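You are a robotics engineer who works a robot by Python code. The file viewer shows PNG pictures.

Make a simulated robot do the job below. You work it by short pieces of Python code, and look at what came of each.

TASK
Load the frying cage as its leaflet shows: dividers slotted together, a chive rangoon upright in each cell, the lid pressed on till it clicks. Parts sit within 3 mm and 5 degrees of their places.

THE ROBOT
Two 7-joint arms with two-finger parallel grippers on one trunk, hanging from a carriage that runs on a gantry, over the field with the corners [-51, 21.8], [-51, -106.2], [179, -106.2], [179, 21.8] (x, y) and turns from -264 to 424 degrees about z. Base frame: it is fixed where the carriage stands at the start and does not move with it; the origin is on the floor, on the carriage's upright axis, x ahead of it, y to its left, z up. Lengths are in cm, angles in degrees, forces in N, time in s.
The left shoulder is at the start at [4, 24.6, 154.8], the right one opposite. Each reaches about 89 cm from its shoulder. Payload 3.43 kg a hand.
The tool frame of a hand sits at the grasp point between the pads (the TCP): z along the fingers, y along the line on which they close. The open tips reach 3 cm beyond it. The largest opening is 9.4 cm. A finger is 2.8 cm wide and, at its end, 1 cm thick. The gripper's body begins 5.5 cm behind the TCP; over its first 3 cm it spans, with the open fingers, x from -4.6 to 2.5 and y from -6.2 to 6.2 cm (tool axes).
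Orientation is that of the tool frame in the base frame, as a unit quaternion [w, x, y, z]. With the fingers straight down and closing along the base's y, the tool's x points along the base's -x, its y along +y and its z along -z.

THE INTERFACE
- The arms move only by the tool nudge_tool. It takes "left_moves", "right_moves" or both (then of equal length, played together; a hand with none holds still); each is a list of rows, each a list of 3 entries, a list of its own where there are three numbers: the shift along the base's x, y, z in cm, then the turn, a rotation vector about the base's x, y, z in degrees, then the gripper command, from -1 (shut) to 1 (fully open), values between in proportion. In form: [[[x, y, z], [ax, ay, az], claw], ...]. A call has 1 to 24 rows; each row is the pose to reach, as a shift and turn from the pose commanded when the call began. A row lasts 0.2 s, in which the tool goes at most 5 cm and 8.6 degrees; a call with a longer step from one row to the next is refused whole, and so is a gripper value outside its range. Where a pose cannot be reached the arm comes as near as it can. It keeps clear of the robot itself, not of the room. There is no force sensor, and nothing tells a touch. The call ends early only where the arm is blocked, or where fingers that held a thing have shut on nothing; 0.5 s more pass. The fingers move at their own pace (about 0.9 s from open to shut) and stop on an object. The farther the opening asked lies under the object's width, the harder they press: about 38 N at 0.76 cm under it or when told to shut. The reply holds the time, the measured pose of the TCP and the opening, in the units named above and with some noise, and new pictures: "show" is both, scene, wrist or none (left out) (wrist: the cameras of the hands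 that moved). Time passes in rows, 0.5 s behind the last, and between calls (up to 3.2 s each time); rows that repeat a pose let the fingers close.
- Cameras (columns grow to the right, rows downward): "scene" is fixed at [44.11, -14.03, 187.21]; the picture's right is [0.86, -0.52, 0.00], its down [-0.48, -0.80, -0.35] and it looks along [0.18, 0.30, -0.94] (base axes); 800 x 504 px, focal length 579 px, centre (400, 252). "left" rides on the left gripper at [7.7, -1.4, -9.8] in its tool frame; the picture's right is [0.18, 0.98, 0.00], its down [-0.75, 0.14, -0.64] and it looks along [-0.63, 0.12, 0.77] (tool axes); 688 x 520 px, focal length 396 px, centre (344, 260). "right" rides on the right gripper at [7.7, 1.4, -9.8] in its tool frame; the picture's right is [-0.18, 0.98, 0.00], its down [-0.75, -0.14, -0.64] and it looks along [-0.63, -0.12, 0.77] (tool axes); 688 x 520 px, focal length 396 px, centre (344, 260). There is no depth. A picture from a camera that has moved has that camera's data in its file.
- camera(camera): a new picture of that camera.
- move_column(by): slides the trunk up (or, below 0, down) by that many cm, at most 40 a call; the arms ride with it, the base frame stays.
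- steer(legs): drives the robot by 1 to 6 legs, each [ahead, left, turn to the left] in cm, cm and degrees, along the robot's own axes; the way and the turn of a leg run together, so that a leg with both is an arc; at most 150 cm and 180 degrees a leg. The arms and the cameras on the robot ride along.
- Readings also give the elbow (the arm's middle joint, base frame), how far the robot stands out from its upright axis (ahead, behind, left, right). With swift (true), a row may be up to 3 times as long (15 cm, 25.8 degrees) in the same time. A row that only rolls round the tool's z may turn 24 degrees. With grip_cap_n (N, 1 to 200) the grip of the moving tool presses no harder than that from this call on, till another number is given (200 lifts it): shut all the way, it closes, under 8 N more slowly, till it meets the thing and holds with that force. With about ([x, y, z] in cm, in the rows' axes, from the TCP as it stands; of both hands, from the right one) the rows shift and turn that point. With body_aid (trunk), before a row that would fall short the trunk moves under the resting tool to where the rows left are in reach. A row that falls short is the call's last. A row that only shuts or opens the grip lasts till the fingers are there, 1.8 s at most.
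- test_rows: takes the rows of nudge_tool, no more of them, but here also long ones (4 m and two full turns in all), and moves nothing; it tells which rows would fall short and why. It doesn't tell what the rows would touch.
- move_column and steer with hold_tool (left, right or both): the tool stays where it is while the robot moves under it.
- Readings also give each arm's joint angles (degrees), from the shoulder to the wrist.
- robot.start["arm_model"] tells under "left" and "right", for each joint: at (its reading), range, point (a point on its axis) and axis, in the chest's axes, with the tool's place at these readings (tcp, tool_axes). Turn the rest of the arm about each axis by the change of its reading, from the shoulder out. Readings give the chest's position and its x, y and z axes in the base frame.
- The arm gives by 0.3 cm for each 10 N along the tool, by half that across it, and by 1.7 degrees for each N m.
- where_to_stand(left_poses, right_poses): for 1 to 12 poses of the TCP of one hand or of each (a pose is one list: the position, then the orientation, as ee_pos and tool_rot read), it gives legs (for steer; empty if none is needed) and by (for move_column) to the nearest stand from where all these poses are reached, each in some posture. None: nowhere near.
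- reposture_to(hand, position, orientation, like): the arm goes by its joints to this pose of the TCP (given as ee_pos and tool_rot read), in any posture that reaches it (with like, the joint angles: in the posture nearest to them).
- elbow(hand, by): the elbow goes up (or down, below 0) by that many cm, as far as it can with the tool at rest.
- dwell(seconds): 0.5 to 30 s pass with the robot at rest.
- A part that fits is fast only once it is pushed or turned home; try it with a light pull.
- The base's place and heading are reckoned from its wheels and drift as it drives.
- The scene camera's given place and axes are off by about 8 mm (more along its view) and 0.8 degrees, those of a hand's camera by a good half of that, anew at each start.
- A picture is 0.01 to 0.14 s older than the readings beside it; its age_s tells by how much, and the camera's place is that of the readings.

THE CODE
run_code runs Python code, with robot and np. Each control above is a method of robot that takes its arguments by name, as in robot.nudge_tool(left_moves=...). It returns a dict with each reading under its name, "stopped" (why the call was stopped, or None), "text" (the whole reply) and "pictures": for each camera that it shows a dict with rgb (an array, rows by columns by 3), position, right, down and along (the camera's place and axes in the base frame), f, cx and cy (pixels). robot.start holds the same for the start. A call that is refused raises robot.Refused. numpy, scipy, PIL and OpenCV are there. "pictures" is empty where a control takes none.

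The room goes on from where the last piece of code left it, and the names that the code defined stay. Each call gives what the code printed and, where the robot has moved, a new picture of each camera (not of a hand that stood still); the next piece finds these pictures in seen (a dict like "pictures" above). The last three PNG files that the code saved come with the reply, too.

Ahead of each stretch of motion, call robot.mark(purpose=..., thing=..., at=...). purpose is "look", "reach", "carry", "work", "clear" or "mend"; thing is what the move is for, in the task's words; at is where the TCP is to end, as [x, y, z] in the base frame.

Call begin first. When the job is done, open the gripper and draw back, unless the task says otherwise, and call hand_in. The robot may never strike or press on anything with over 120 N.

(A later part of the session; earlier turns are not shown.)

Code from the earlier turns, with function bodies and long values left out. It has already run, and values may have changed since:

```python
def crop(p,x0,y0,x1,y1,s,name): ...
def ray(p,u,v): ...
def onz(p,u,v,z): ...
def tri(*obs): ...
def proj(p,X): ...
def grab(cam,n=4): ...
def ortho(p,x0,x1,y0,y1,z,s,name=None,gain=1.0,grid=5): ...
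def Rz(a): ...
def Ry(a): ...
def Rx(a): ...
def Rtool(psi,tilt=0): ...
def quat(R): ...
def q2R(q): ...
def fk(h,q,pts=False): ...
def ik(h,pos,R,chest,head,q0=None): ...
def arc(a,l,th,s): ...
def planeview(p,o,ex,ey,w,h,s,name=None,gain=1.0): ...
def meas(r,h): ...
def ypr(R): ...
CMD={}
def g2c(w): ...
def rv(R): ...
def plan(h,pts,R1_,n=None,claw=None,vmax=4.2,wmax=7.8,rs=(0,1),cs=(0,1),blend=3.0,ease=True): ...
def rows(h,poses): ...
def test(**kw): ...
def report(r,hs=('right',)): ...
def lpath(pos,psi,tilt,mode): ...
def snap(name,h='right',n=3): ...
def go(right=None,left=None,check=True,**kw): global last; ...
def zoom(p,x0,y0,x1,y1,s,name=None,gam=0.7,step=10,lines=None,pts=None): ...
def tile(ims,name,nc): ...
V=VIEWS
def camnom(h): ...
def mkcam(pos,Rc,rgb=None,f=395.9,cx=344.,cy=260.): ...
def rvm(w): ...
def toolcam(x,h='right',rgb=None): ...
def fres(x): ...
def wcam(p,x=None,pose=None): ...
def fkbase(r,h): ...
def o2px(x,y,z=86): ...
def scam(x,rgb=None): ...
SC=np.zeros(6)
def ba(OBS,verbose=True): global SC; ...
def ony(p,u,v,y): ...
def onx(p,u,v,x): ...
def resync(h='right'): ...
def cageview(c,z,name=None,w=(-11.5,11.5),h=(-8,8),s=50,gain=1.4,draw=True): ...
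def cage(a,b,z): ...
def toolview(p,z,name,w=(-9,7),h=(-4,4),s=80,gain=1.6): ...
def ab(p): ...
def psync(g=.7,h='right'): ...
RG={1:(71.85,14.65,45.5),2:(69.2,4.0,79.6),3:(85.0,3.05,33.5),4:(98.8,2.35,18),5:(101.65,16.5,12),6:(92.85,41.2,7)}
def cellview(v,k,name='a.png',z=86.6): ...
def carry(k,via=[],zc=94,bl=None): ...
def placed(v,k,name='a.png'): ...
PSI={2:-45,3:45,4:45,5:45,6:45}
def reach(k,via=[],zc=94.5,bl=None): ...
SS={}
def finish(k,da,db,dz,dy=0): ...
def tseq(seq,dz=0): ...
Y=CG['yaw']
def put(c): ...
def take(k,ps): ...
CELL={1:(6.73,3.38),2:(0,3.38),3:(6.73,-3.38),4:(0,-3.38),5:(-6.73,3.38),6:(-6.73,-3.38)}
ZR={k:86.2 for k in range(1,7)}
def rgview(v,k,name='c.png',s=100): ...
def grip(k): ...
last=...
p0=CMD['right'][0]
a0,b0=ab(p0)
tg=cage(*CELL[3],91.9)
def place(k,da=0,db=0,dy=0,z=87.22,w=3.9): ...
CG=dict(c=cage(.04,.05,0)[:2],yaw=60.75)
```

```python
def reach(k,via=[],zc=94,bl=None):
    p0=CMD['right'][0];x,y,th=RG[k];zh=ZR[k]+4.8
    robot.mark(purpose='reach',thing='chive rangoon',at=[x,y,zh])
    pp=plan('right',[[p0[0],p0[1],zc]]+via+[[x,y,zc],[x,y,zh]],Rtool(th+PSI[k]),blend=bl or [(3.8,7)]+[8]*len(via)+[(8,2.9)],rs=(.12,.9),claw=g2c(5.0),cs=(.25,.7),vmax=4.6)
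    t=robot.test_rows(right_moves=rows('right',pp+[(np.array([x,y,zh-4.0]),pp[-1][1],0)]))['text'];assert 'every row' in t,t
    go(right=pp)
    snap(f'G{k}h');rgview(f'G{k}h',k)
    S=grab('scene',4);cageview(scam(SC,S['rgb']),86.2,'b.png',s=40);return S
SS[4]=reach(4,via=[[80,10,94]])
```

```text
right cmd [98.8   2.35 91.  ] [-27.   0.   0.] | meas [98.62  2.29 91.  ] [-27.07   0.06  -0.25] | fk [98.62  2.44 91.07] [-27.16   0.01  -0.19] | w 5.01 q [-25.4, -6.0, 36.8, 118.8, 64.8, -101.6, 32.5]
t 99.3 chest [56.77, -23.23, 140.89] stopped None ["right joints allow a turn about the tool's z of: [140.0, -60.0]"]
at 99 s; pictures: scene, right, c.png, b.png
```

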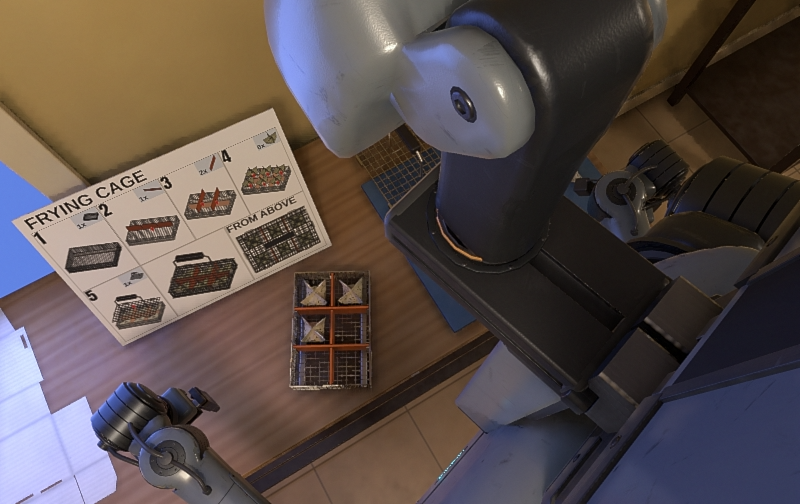

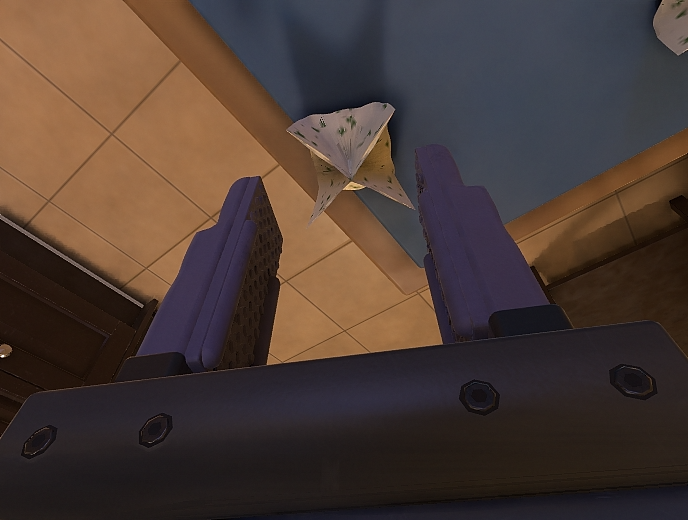

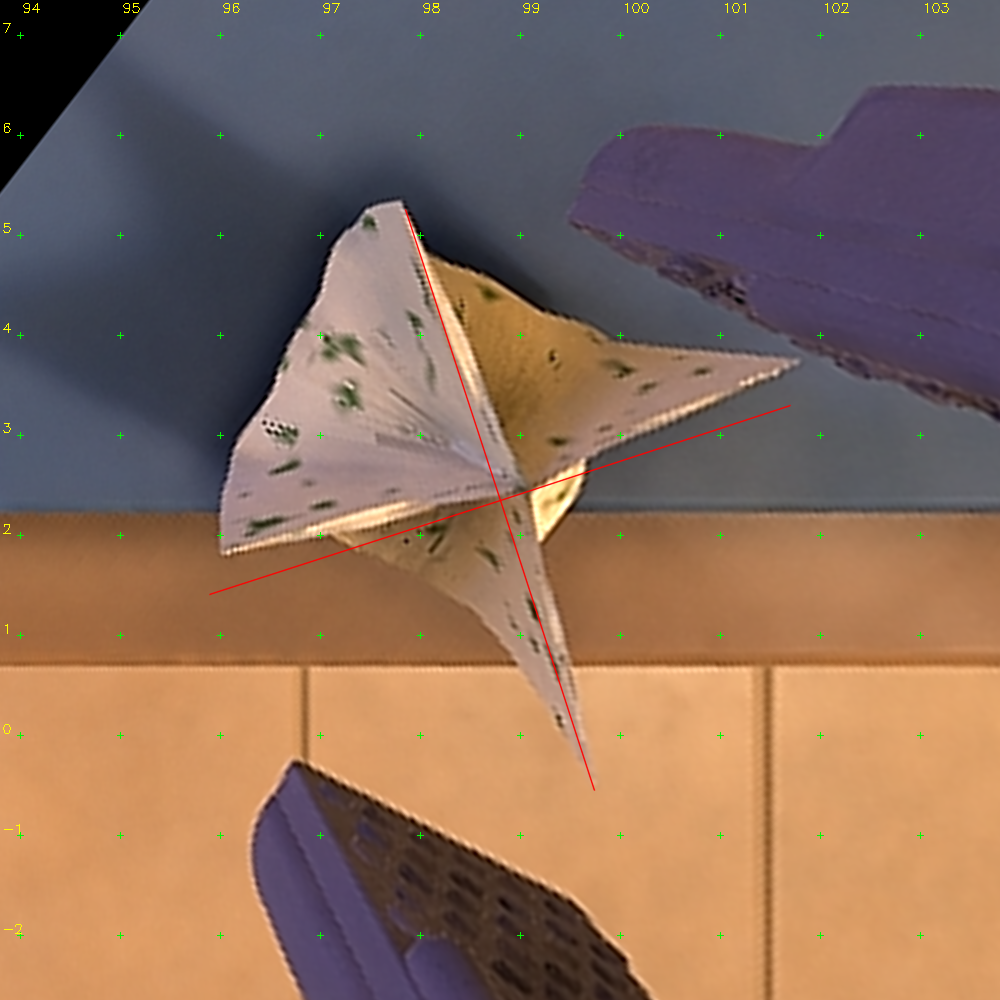

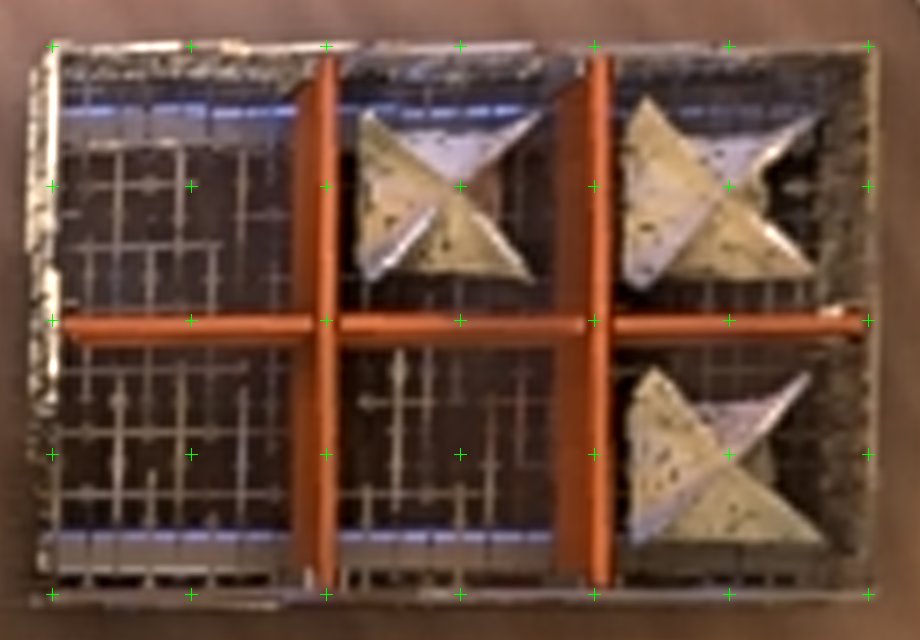

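```python
RG[4]=(98.98,2.51,18);grip(4)
Y=CG['yaw']
for ps in (Y,Y-90):
    tseq([([99,2.5,93.5],-27),(cage(*CELL[4],93.5),ps),(cage(*CELL[4],87),ps),(cage(*CELL[4],94),ps)]+take(5,-33)+put(5))
```

```text
right cmd [98.98  2.51 87.2 ] [-27.   0.   0.] | meas [99.01  2.34 87.08] [-27.07   0.05   0.22] | fk [99.    2.49 87.24] [-27.03   0.09   0.28] | w 2.9 q [-15.9, -12.5, 45.9, 111.6, 65.3, -93.4, 20.3]
t 103.1 chest [56.78, -23.23, 140.9] stopped None ["right joints allow a turn about the tool's z of: [160.0, -10.0]"]
every row is in reach
every row is in reach
at 103 s; pictures: scene, right, c.png
```

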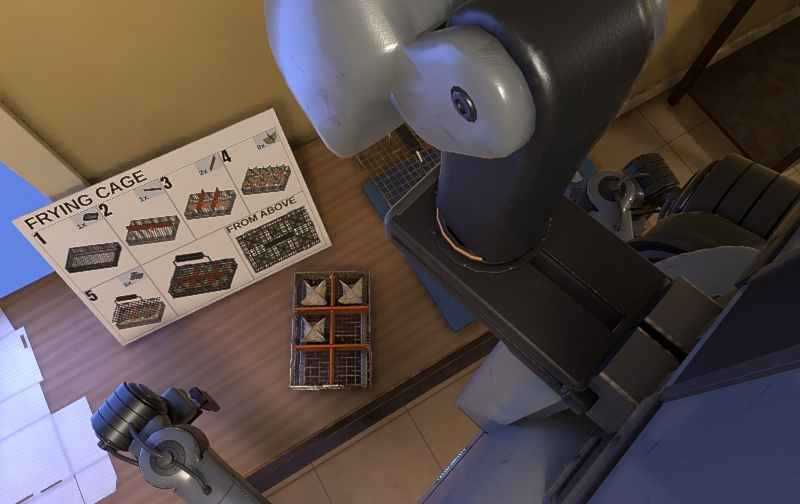

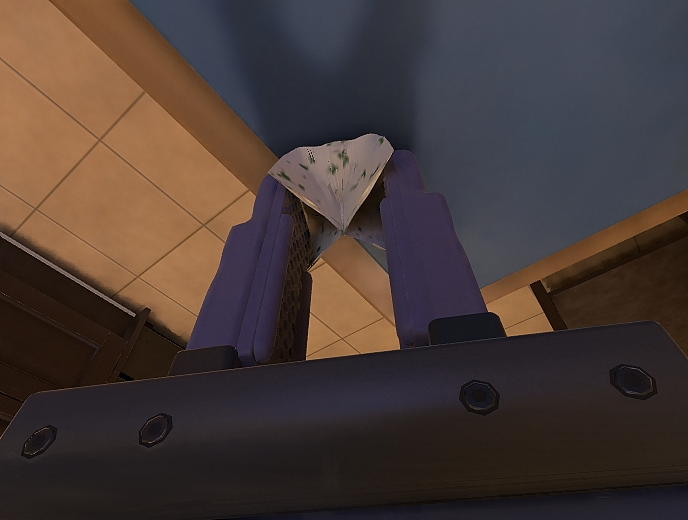

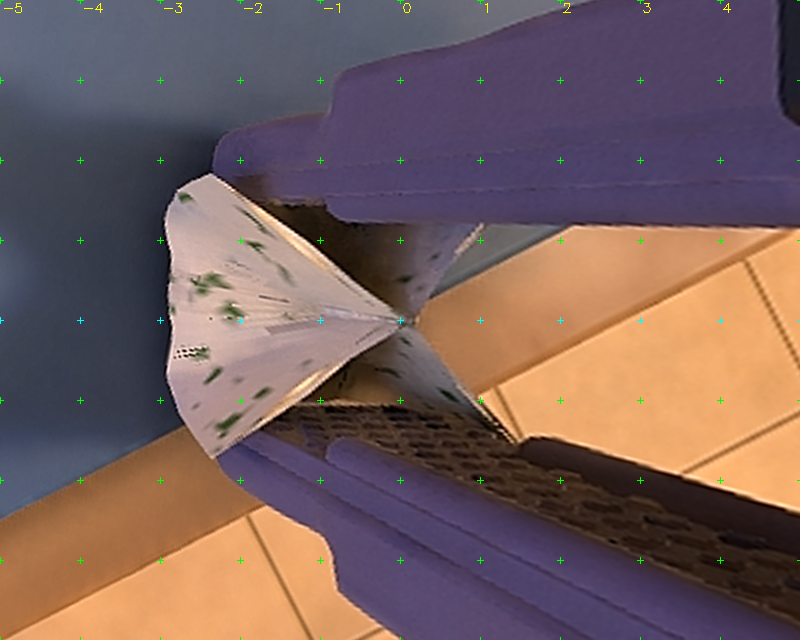

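```python
def carry(k,via=[],zc=93.2,bl=None,dy=0):
    p0=CMD['right'][0];tg=cage(*CELL[k],91.9)
    robot.mark(purpose='carry',thing='chive rangoon',at=tg.tolist())
    pp=plan('right',[[p0[0],p0[1],zc]]+[list(v)+[zc] for v in via]+[[tg[0],tg[1],zc],tg],Rtool(CG['yaw']+dy),blend=bl or [(4.5,6)]+[8]*len(via)+[(6,1.2)],rs=(.12,.9),vmax=3.7)
    if len(pp)<24:
        t=robot.test_rows(right_moves=rows('right',pp+[(tg-[0,0,4.9],pp[-1][1],-1)]))['text'];assert 'every row' in t,t
    go(right=pp)
    snap(f'G{k}c');print(ab(fkbase(last,'right')[0]))
    cellview(f'G{k}c',k);toolview(V[f'G{k}c'],1.05,'b.png',w=(-5,5),h=(-4,4),s=80)
carry(4,via=[(80,10)],dy=-90)
```

```text
right cmd [48.79 10.95 91.9 ] [-29.25   0.     0.  ] | meas [48.91 11.02 91.86] [-29.18  -0.33   0.09] | fk [48.78 11.08 91.84] [-29.19  -0.19   0.06] | w 2.89 q [7.3, 5.3, -52.2, 99.2, 43.1, -103.2, 144.3]
t 107.2 chest [56.78, -23.23, 140.89] stopped None ["right joints allow a turn about the tool's z of: [50.0, -180.0]"]
[ 0.11 -3.3 ]
at 107 s; pictures: scene, right, a.png, b.png
```

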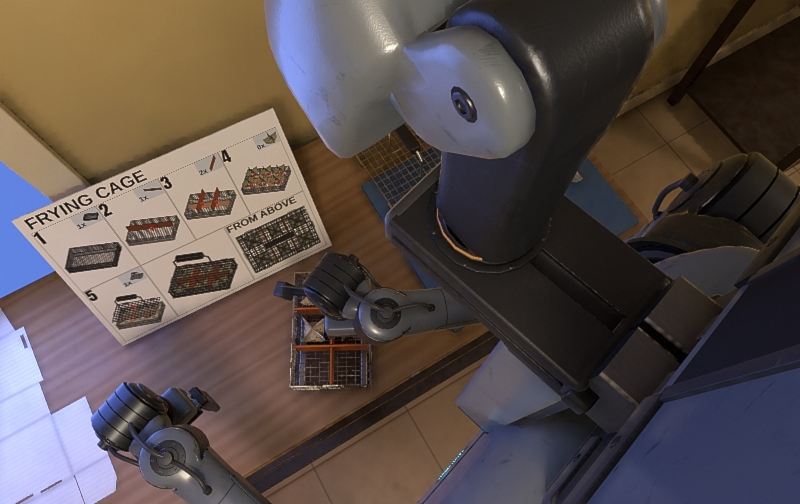

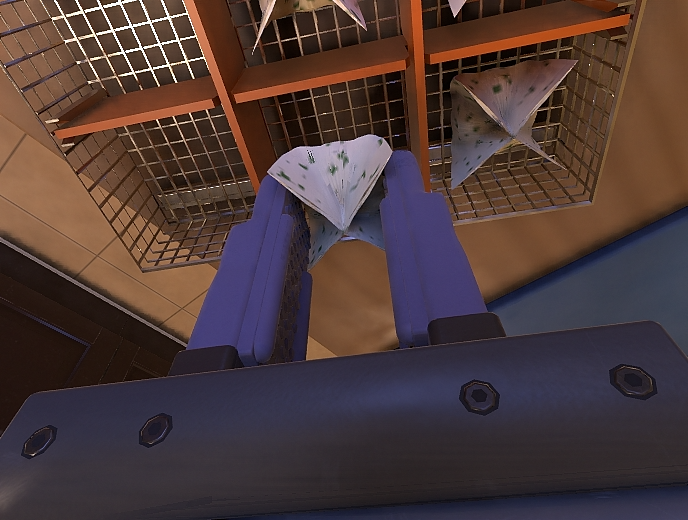

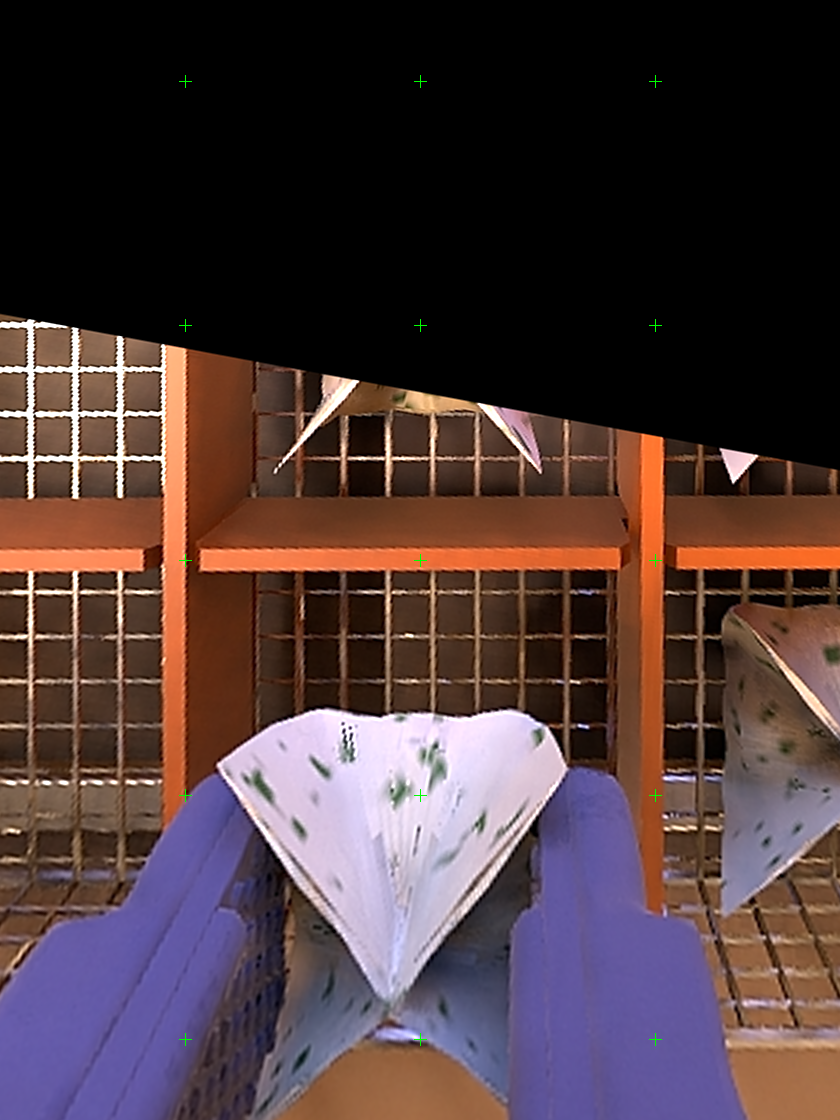

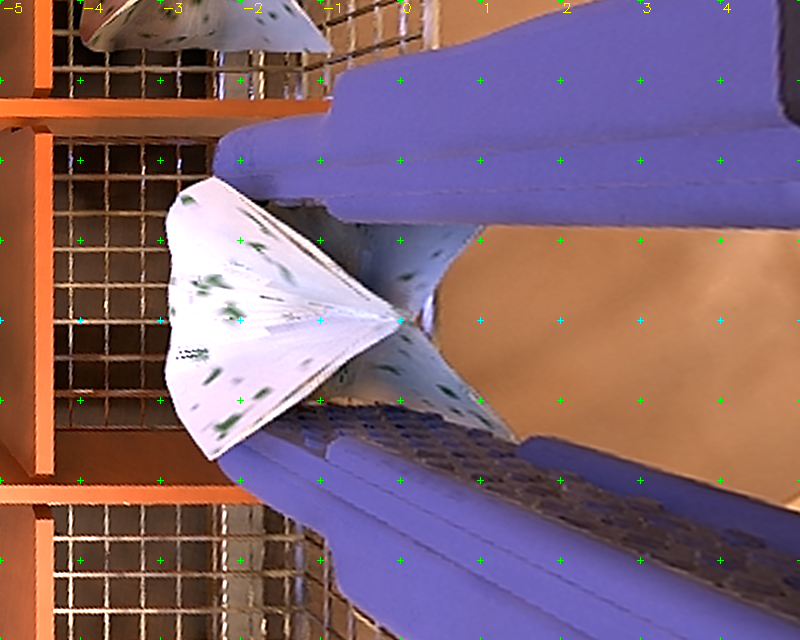

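```python
CG=dict(c=cage(-.08,.02,0)[:2],yaw=60.8)
place(4,0,.02,-90,z=87.2)
```

```text
right cmd [48.72 10.91 87.2 ] [-29.2   0.    0. ] | meas [48.65 10.61 87.3 ] [-29.07   0.22  -0.06] | fk [48.72 10.79 87.37] [-29.12   0.22   0.03] | w 2.89 q [2.8, 1.4, -47.7, 92.6, 42.7, -94.4, 139.8]
t 108.4 chest [56.77, -23.24, 140.89] stopped None ["right joints allow a turn about the tool's z of: [60.0, -360.0]"]
[-0.11 -3.42]
right cmd [48.72 10.91 87.2 ] [-29.2   0.    0. ] | meas [48.64 10.61 87.33] [-29.07   0.22  -0.06] | fk [48.72 10.79 87.37] [-29.12   0.22   0.03] | w 3.87 q [2.8, 1.4, -47.7, 92.6, 42.7, -94.4, 139.8]
t 109.2 chest [56.77, -23.23, 140.89] stopped None ["right joints allow a turn about the tool's z of: [60.0, -360.0]"]
at 109 s; pictures: scene, right, a.png
```

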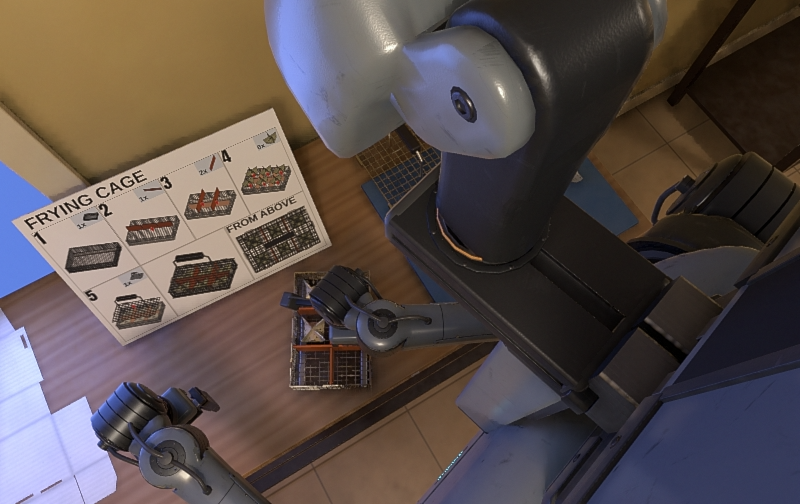

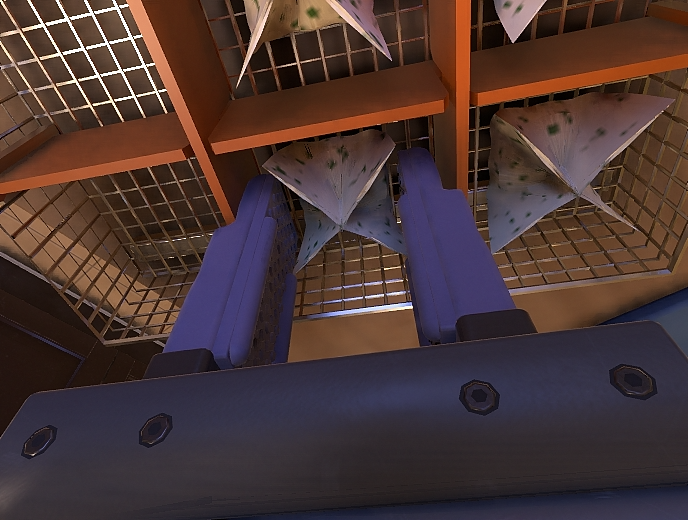

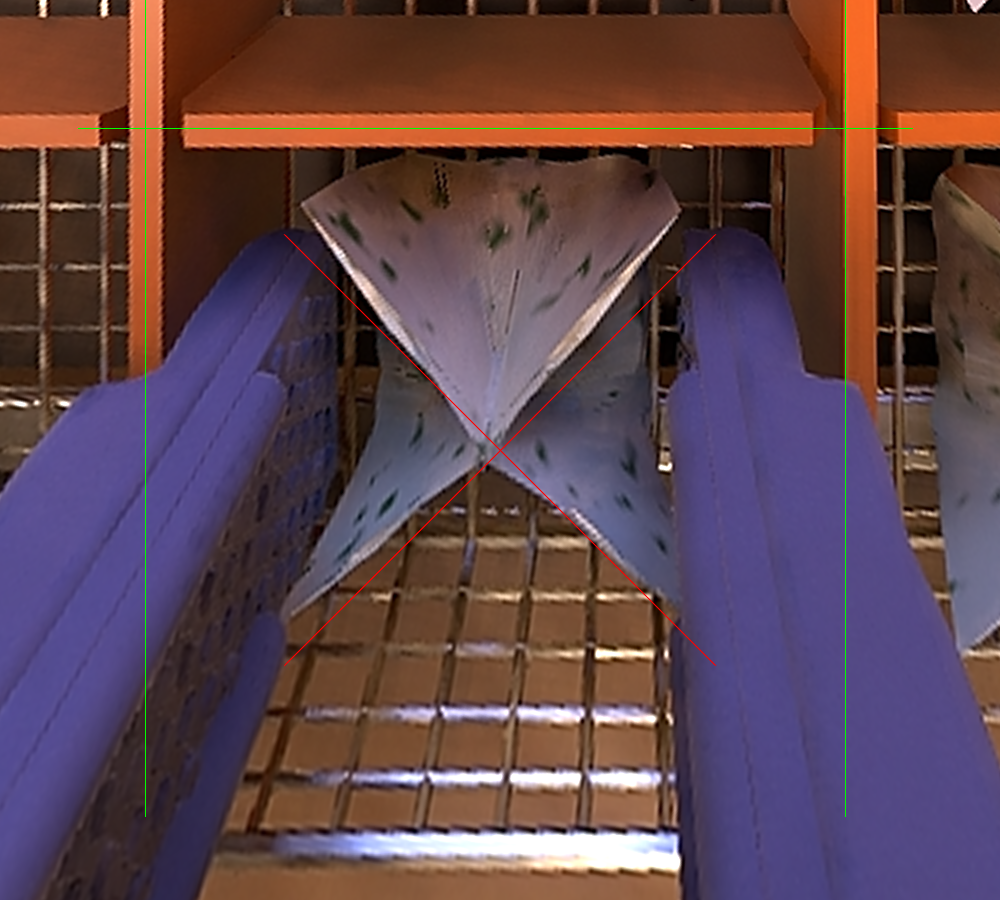

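```python
cageview(wcam(V['G4r']),86.8,'a.png',s=65,h=(-8,3));cageview(wcam(V['G4r']),86.15,'b.png',s=65,h=(-8,3));print(ab(wcam(V['G4r'])['position']))
```

```text
[1.22 3.71]
at 109 s; pictures: a.png, b.png
```

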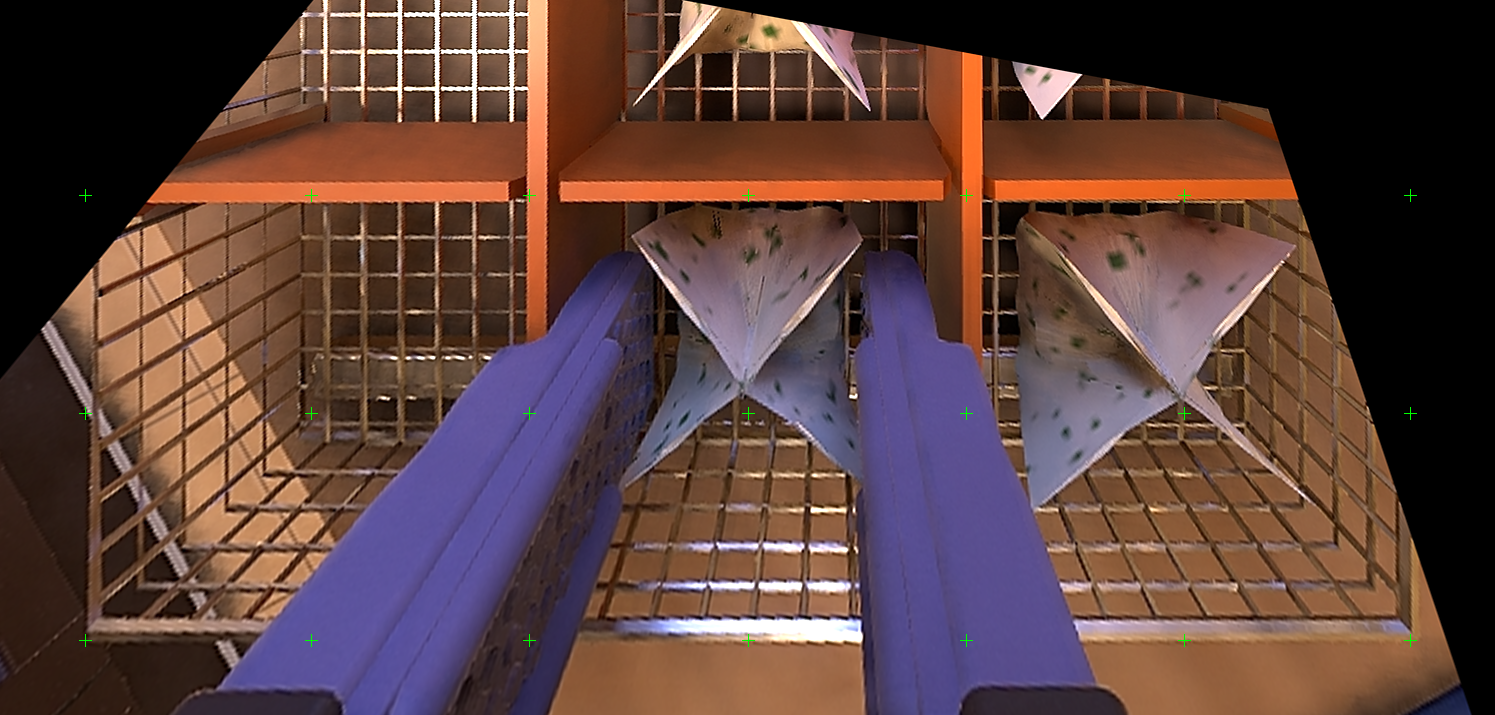

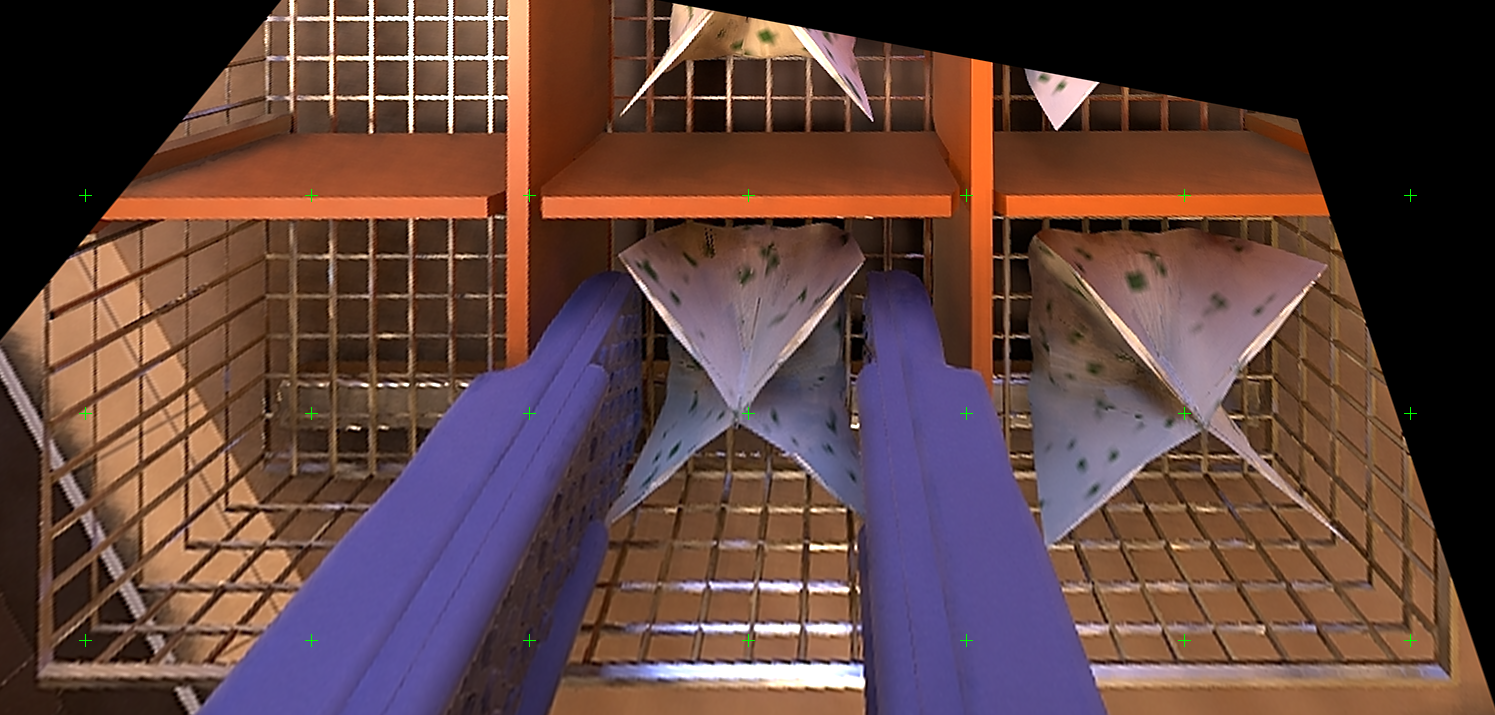

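```python
CELL={1:(6.7,3.35),2:(0,3.35),3:(6.7,-3.35),4:(0,-3.35),5:(-6.7,3.35),6:(-6.7,-3.35)}
CG=dict(c=cage(.05,0,0)[:2],yaw=60.8)
p0,R0_,_=CMD['right'];tg=p0+Rz(CG['yaw'])@[.17,-.09,0]
robot.mark(purpose='carry',thing='chive rangoon',at=tg.tolist())
go(right=[(p0,R0_,g2c(2.85)),(p0,R0_,g2c(2.85)),(tg,R0_,g2c(2.85))]);print(ab(fkbase(last,'right')[0]))
robot.mark(purpose='clear',thing='chive rangoon',at=tg.tolist())
go(right=[(tg,R0_,g2c(3.9))]);snap('G4r2');placed('G4r2',4);cageview(wcam(V['G4r2']),86.8,'b.png',s=65,h=(-8,3));
```

```text
right cmd [48.88 11.01 87.2 ] [-29.2   0.    0. ] | meas [48.86 10.71 87.41] [-29.18   0.22  -0.06] | fk [48.82 10.8  87.32] [-29.22   0.16  -0.05] | w 2.97 q [2.7, 1.4, -47.5, 92.6, 42.7, -94.4, 139.7]
t 110.7 chest [56.77, -23.23, 140.89] stopped None ["right joints allow a turn about the tool's z of: [60.0, -360.0]"]
[-0.09 -3.49]
right cmd [48.88 11.01 87.2 ] [-29.2   0.    0. ] | meas [48.91 10.76 87.27] [-29.07   0.22  -0.06] | fk [48.89 10.79 87.29] [-29.12   0.2    0.01] | w 3.88 q [2.6, 1.5, -47.5, 92.7, 42.7, -94.3, 139.6]
t 111.6 chest [56.78, -23.23, 140.88] stopped None ["right joints allow a turn about the tool's z of: [60.0, -360.0]"]
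at 112 s; pictures: scene, a.png, b.png
```

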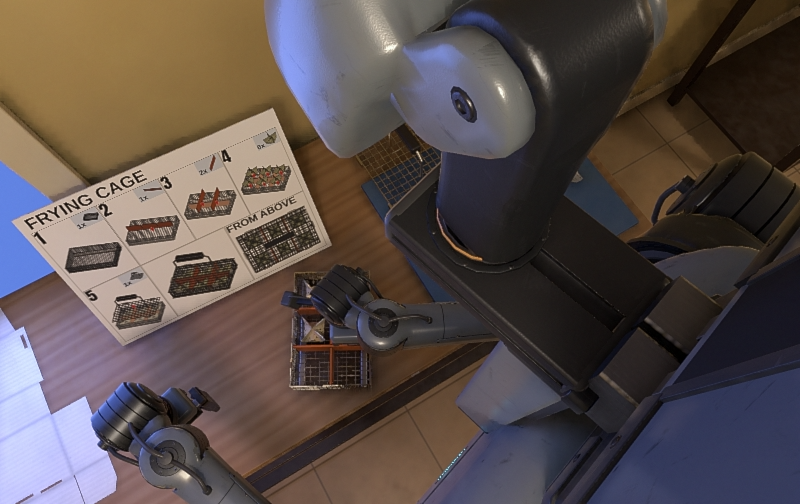

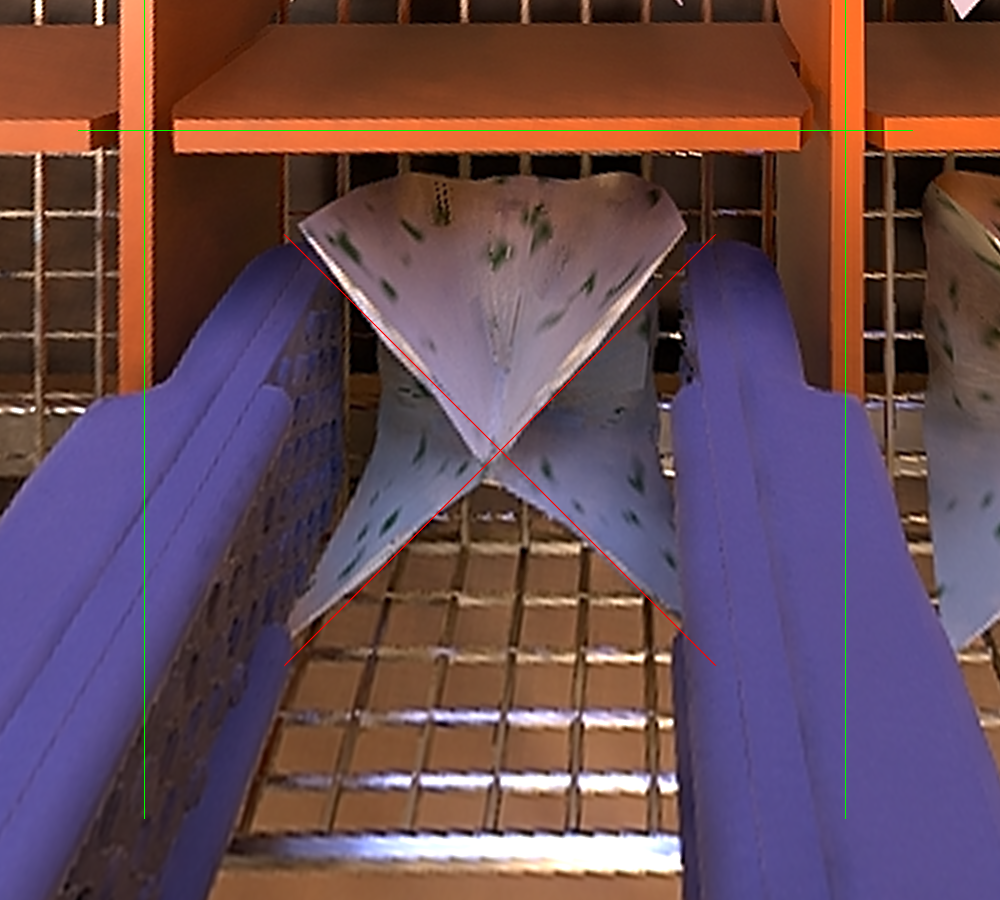

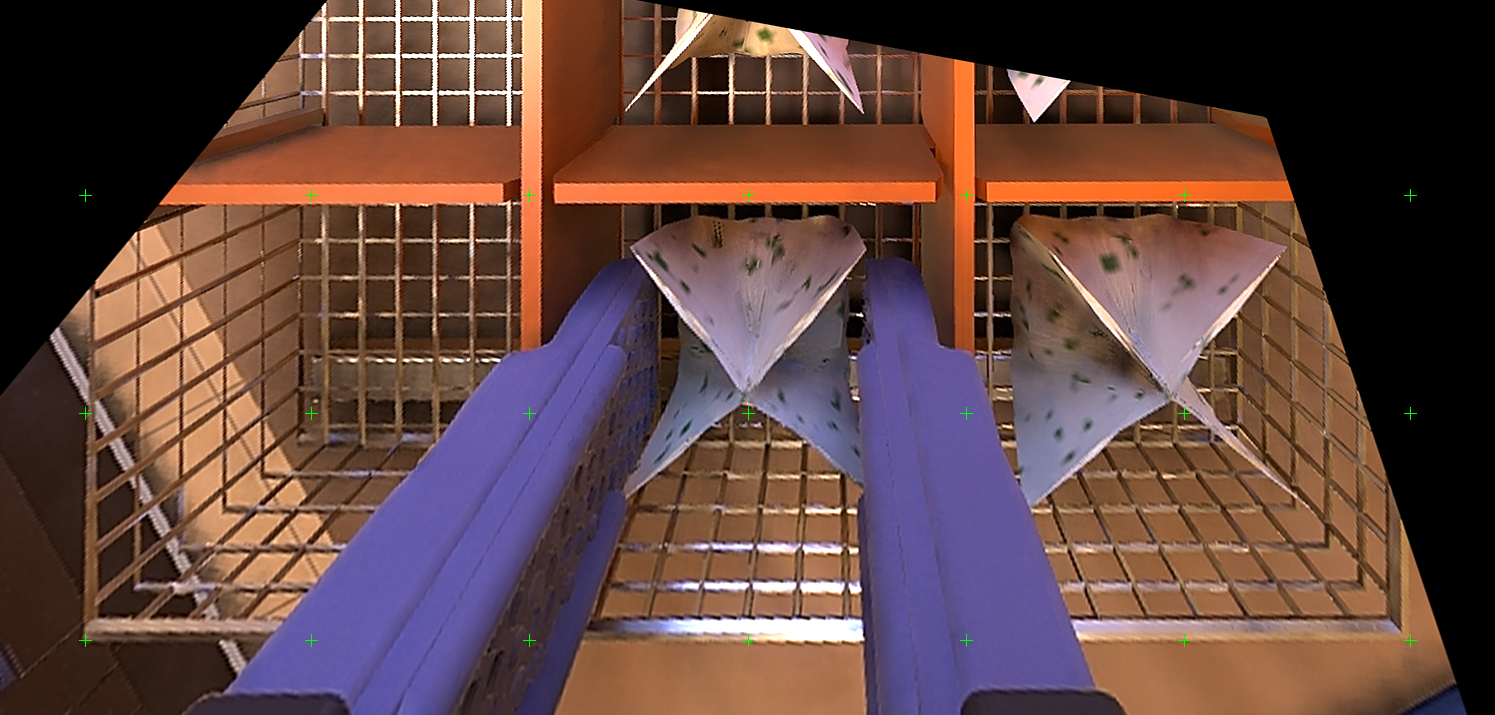

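```python
CG=dict(c=cage(-.03,0,0)[:2],yaw=60.8)
psync(.5)
SS[5]=reach(5)
```

```text
right cmd [101.65  16.5   91.  ] [-33.   0.   0.] | meas [101.44  16.29  90.96] [-32.77   0.     0.  ] | fk [101.51  16.27  91.  ] [-32.93   0.09  -0.02] | w 5.08 q [-8.6, 7.9, 33.4, 100.4, 57.1, -103.6, 49.7]
t 114.9 chest [56.75, -23.23, 140.9] stopped None ["right joints allow a turn about the tool's z of: [130.0, -300.0]"]
at 115 s; pictures: scene, right, c.png, b.png
```

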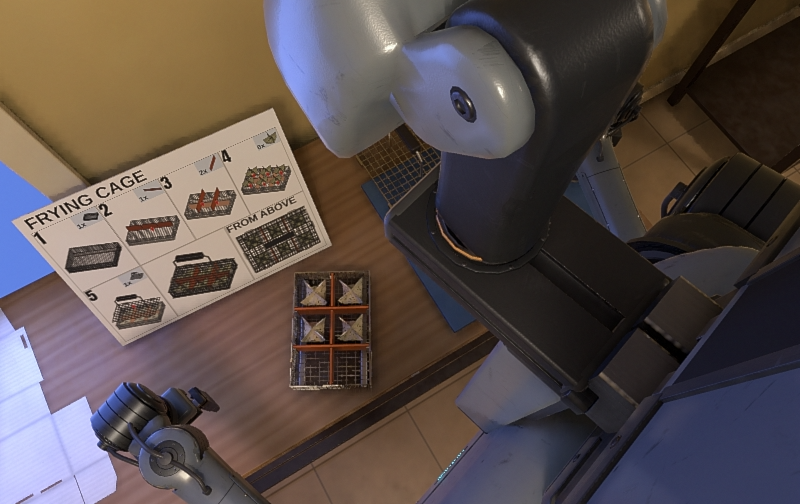

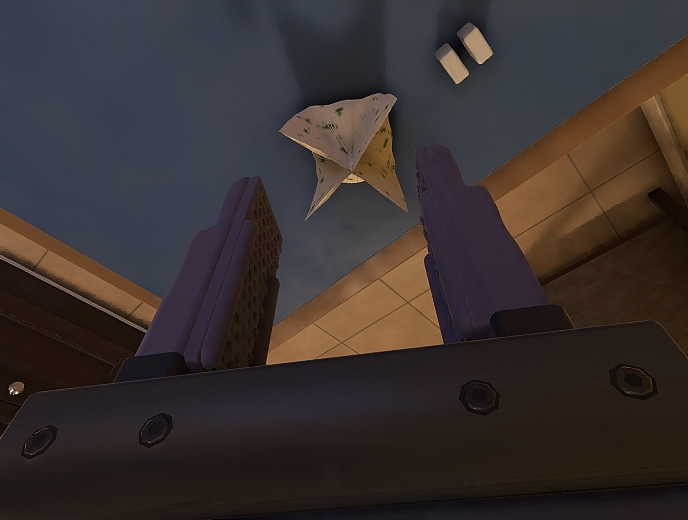

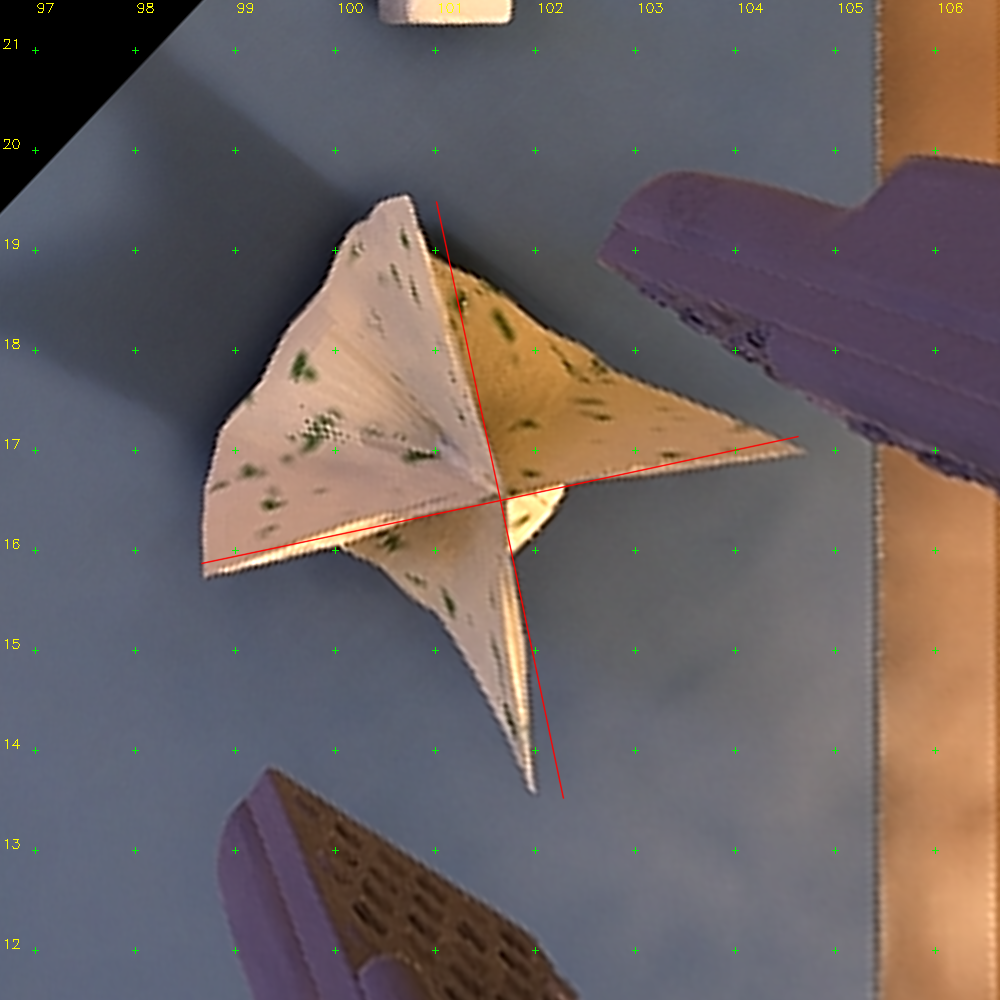

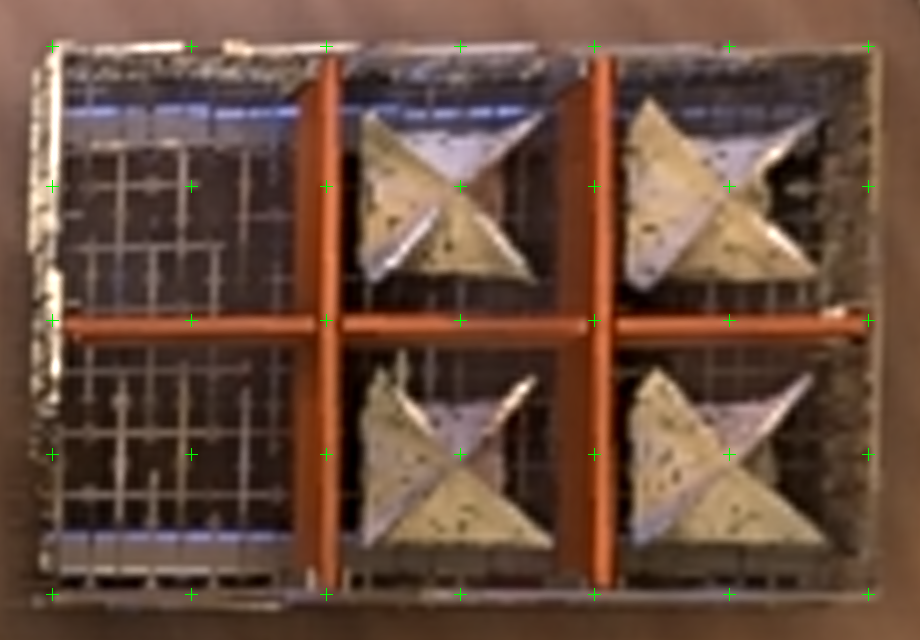

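```python
RG[5]=(101.62,16.48,11.8);grip(5)
Y=CG['yaw']
for ps in (Y,Y-90):
    tseq([([101.6,16.5,93.2],-33),(cage(*CELL[5],93.2),ps),(cage(*CELL[5],87),ps),(cage(*CELL[5],94),ps),([86,19,94],-38)]+take(6,-38)+[([86,19,93.2],-38),(cage(*CELL[6],93.2),ps),(cage(*CELL[6],87),ps)])
```

```text
right cmd [101.62  16.48  87.2 ] [-33.2   0.    0. ] | meas [101.61  16.45  87.28] [-33.25  -0.19   0.18] | fk [101.58  16.6   87.26] [-33.12  -0.     0.03] | w 3.17 q [-3.3, 3.1, 38.5, 93.7, 56.0, -95.4, 44.5]
t 117.7 chest [56.78, -23.23, 140.9] stopped None ["right joints allow a turn about the tool's z of: [150.0, -320.0]"]
every row is in reach
every row is in reach
at 118 s; pictures: scene, right, c.png
```

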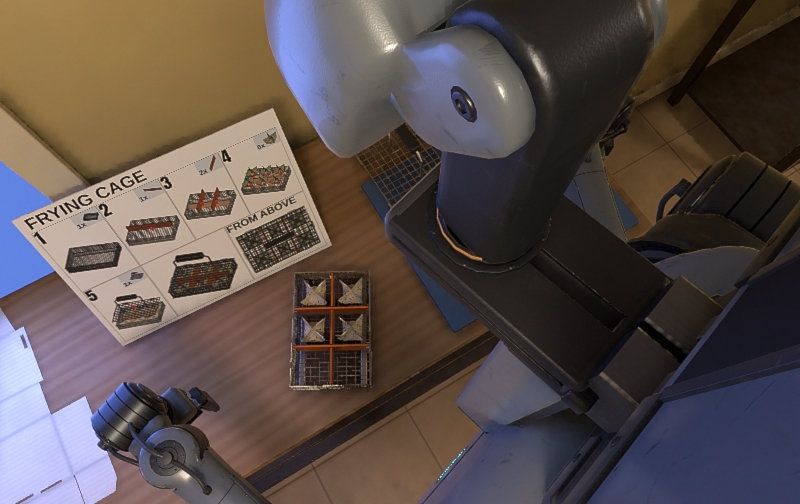

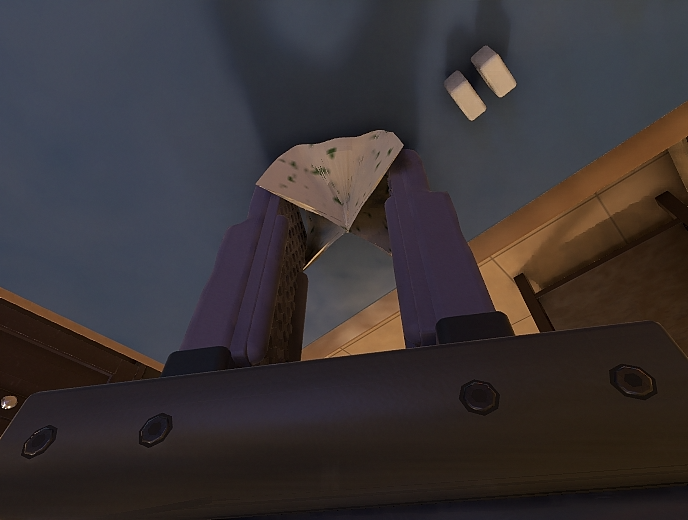

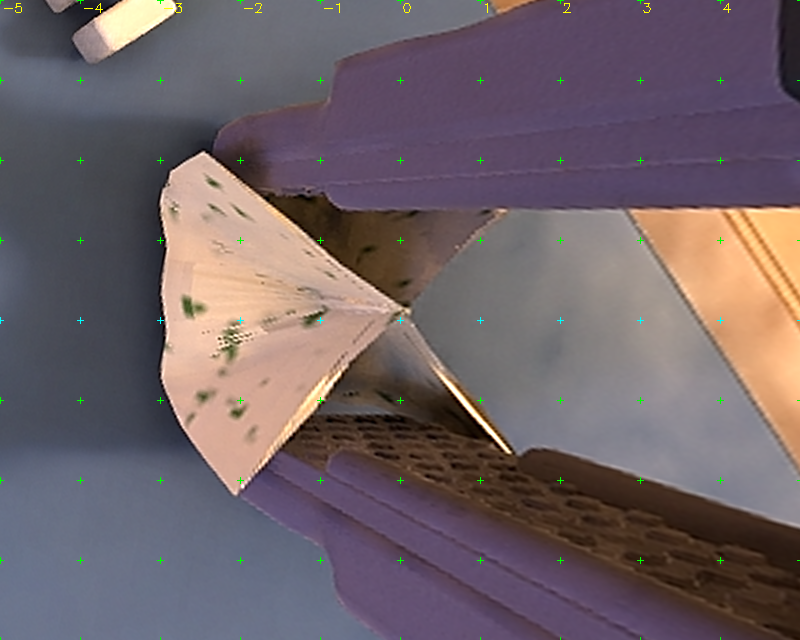

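```python
p0,R0_,_=CMD['right']
robot.mark(purpose='reach',thing='chive rangoon',at=p0.tolist())
go(right=[(p0,R0_,-1)],grip_cap_n=6.5)
print(last['right_grip_width'])
if last['right_grip_width']<3.08: carry(5,dy=0)
```

```text
right cmd [101.62  16.48  87.2 ] [-33.2   0.    0. ] | meas [101.61  16.45  87.28] [-33.25  -0.19   0.18] | fk [101.61  16.61  87.26] [-33.12  -0.07   0.1 ] | w 3.17 q [-3.3, 3.1, 38.5, 93.7, 56.0, -95.3, 44.5]
t 118.3 chest [56.78, -23.23, 140.9] stopped None ["right joints allow a turn about the tool's z of: [150.0, -320.0]"]
3.17
at 118 s; pictures: scene
```

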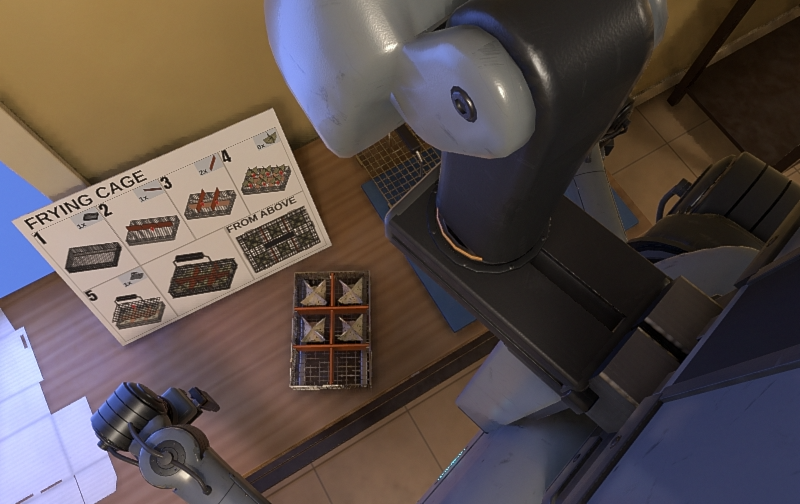

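```python
carry(5,dy=0)
```

```text
right cmd [39.6   8.35 91.9 ] [60.8  0.   0. ] | meas [39.72  8.37 91.98] [60.51  0.04  0.16] | fk [39.7   8.48 91.98] [60.58  0.07  0.06] | w 3.12 q [9.3, -5.8, -52.9, 88.9, 24.0, -99.9, 74.4]
t 122.9 chest [56.78, -23.23, 140.91] stopped None ["right joints allow a turn about the tool's z of: [140.0, -100.0]"]
[-6.53  3.33]
at 123 s; pictures: scene, right, a.png, b.png
```

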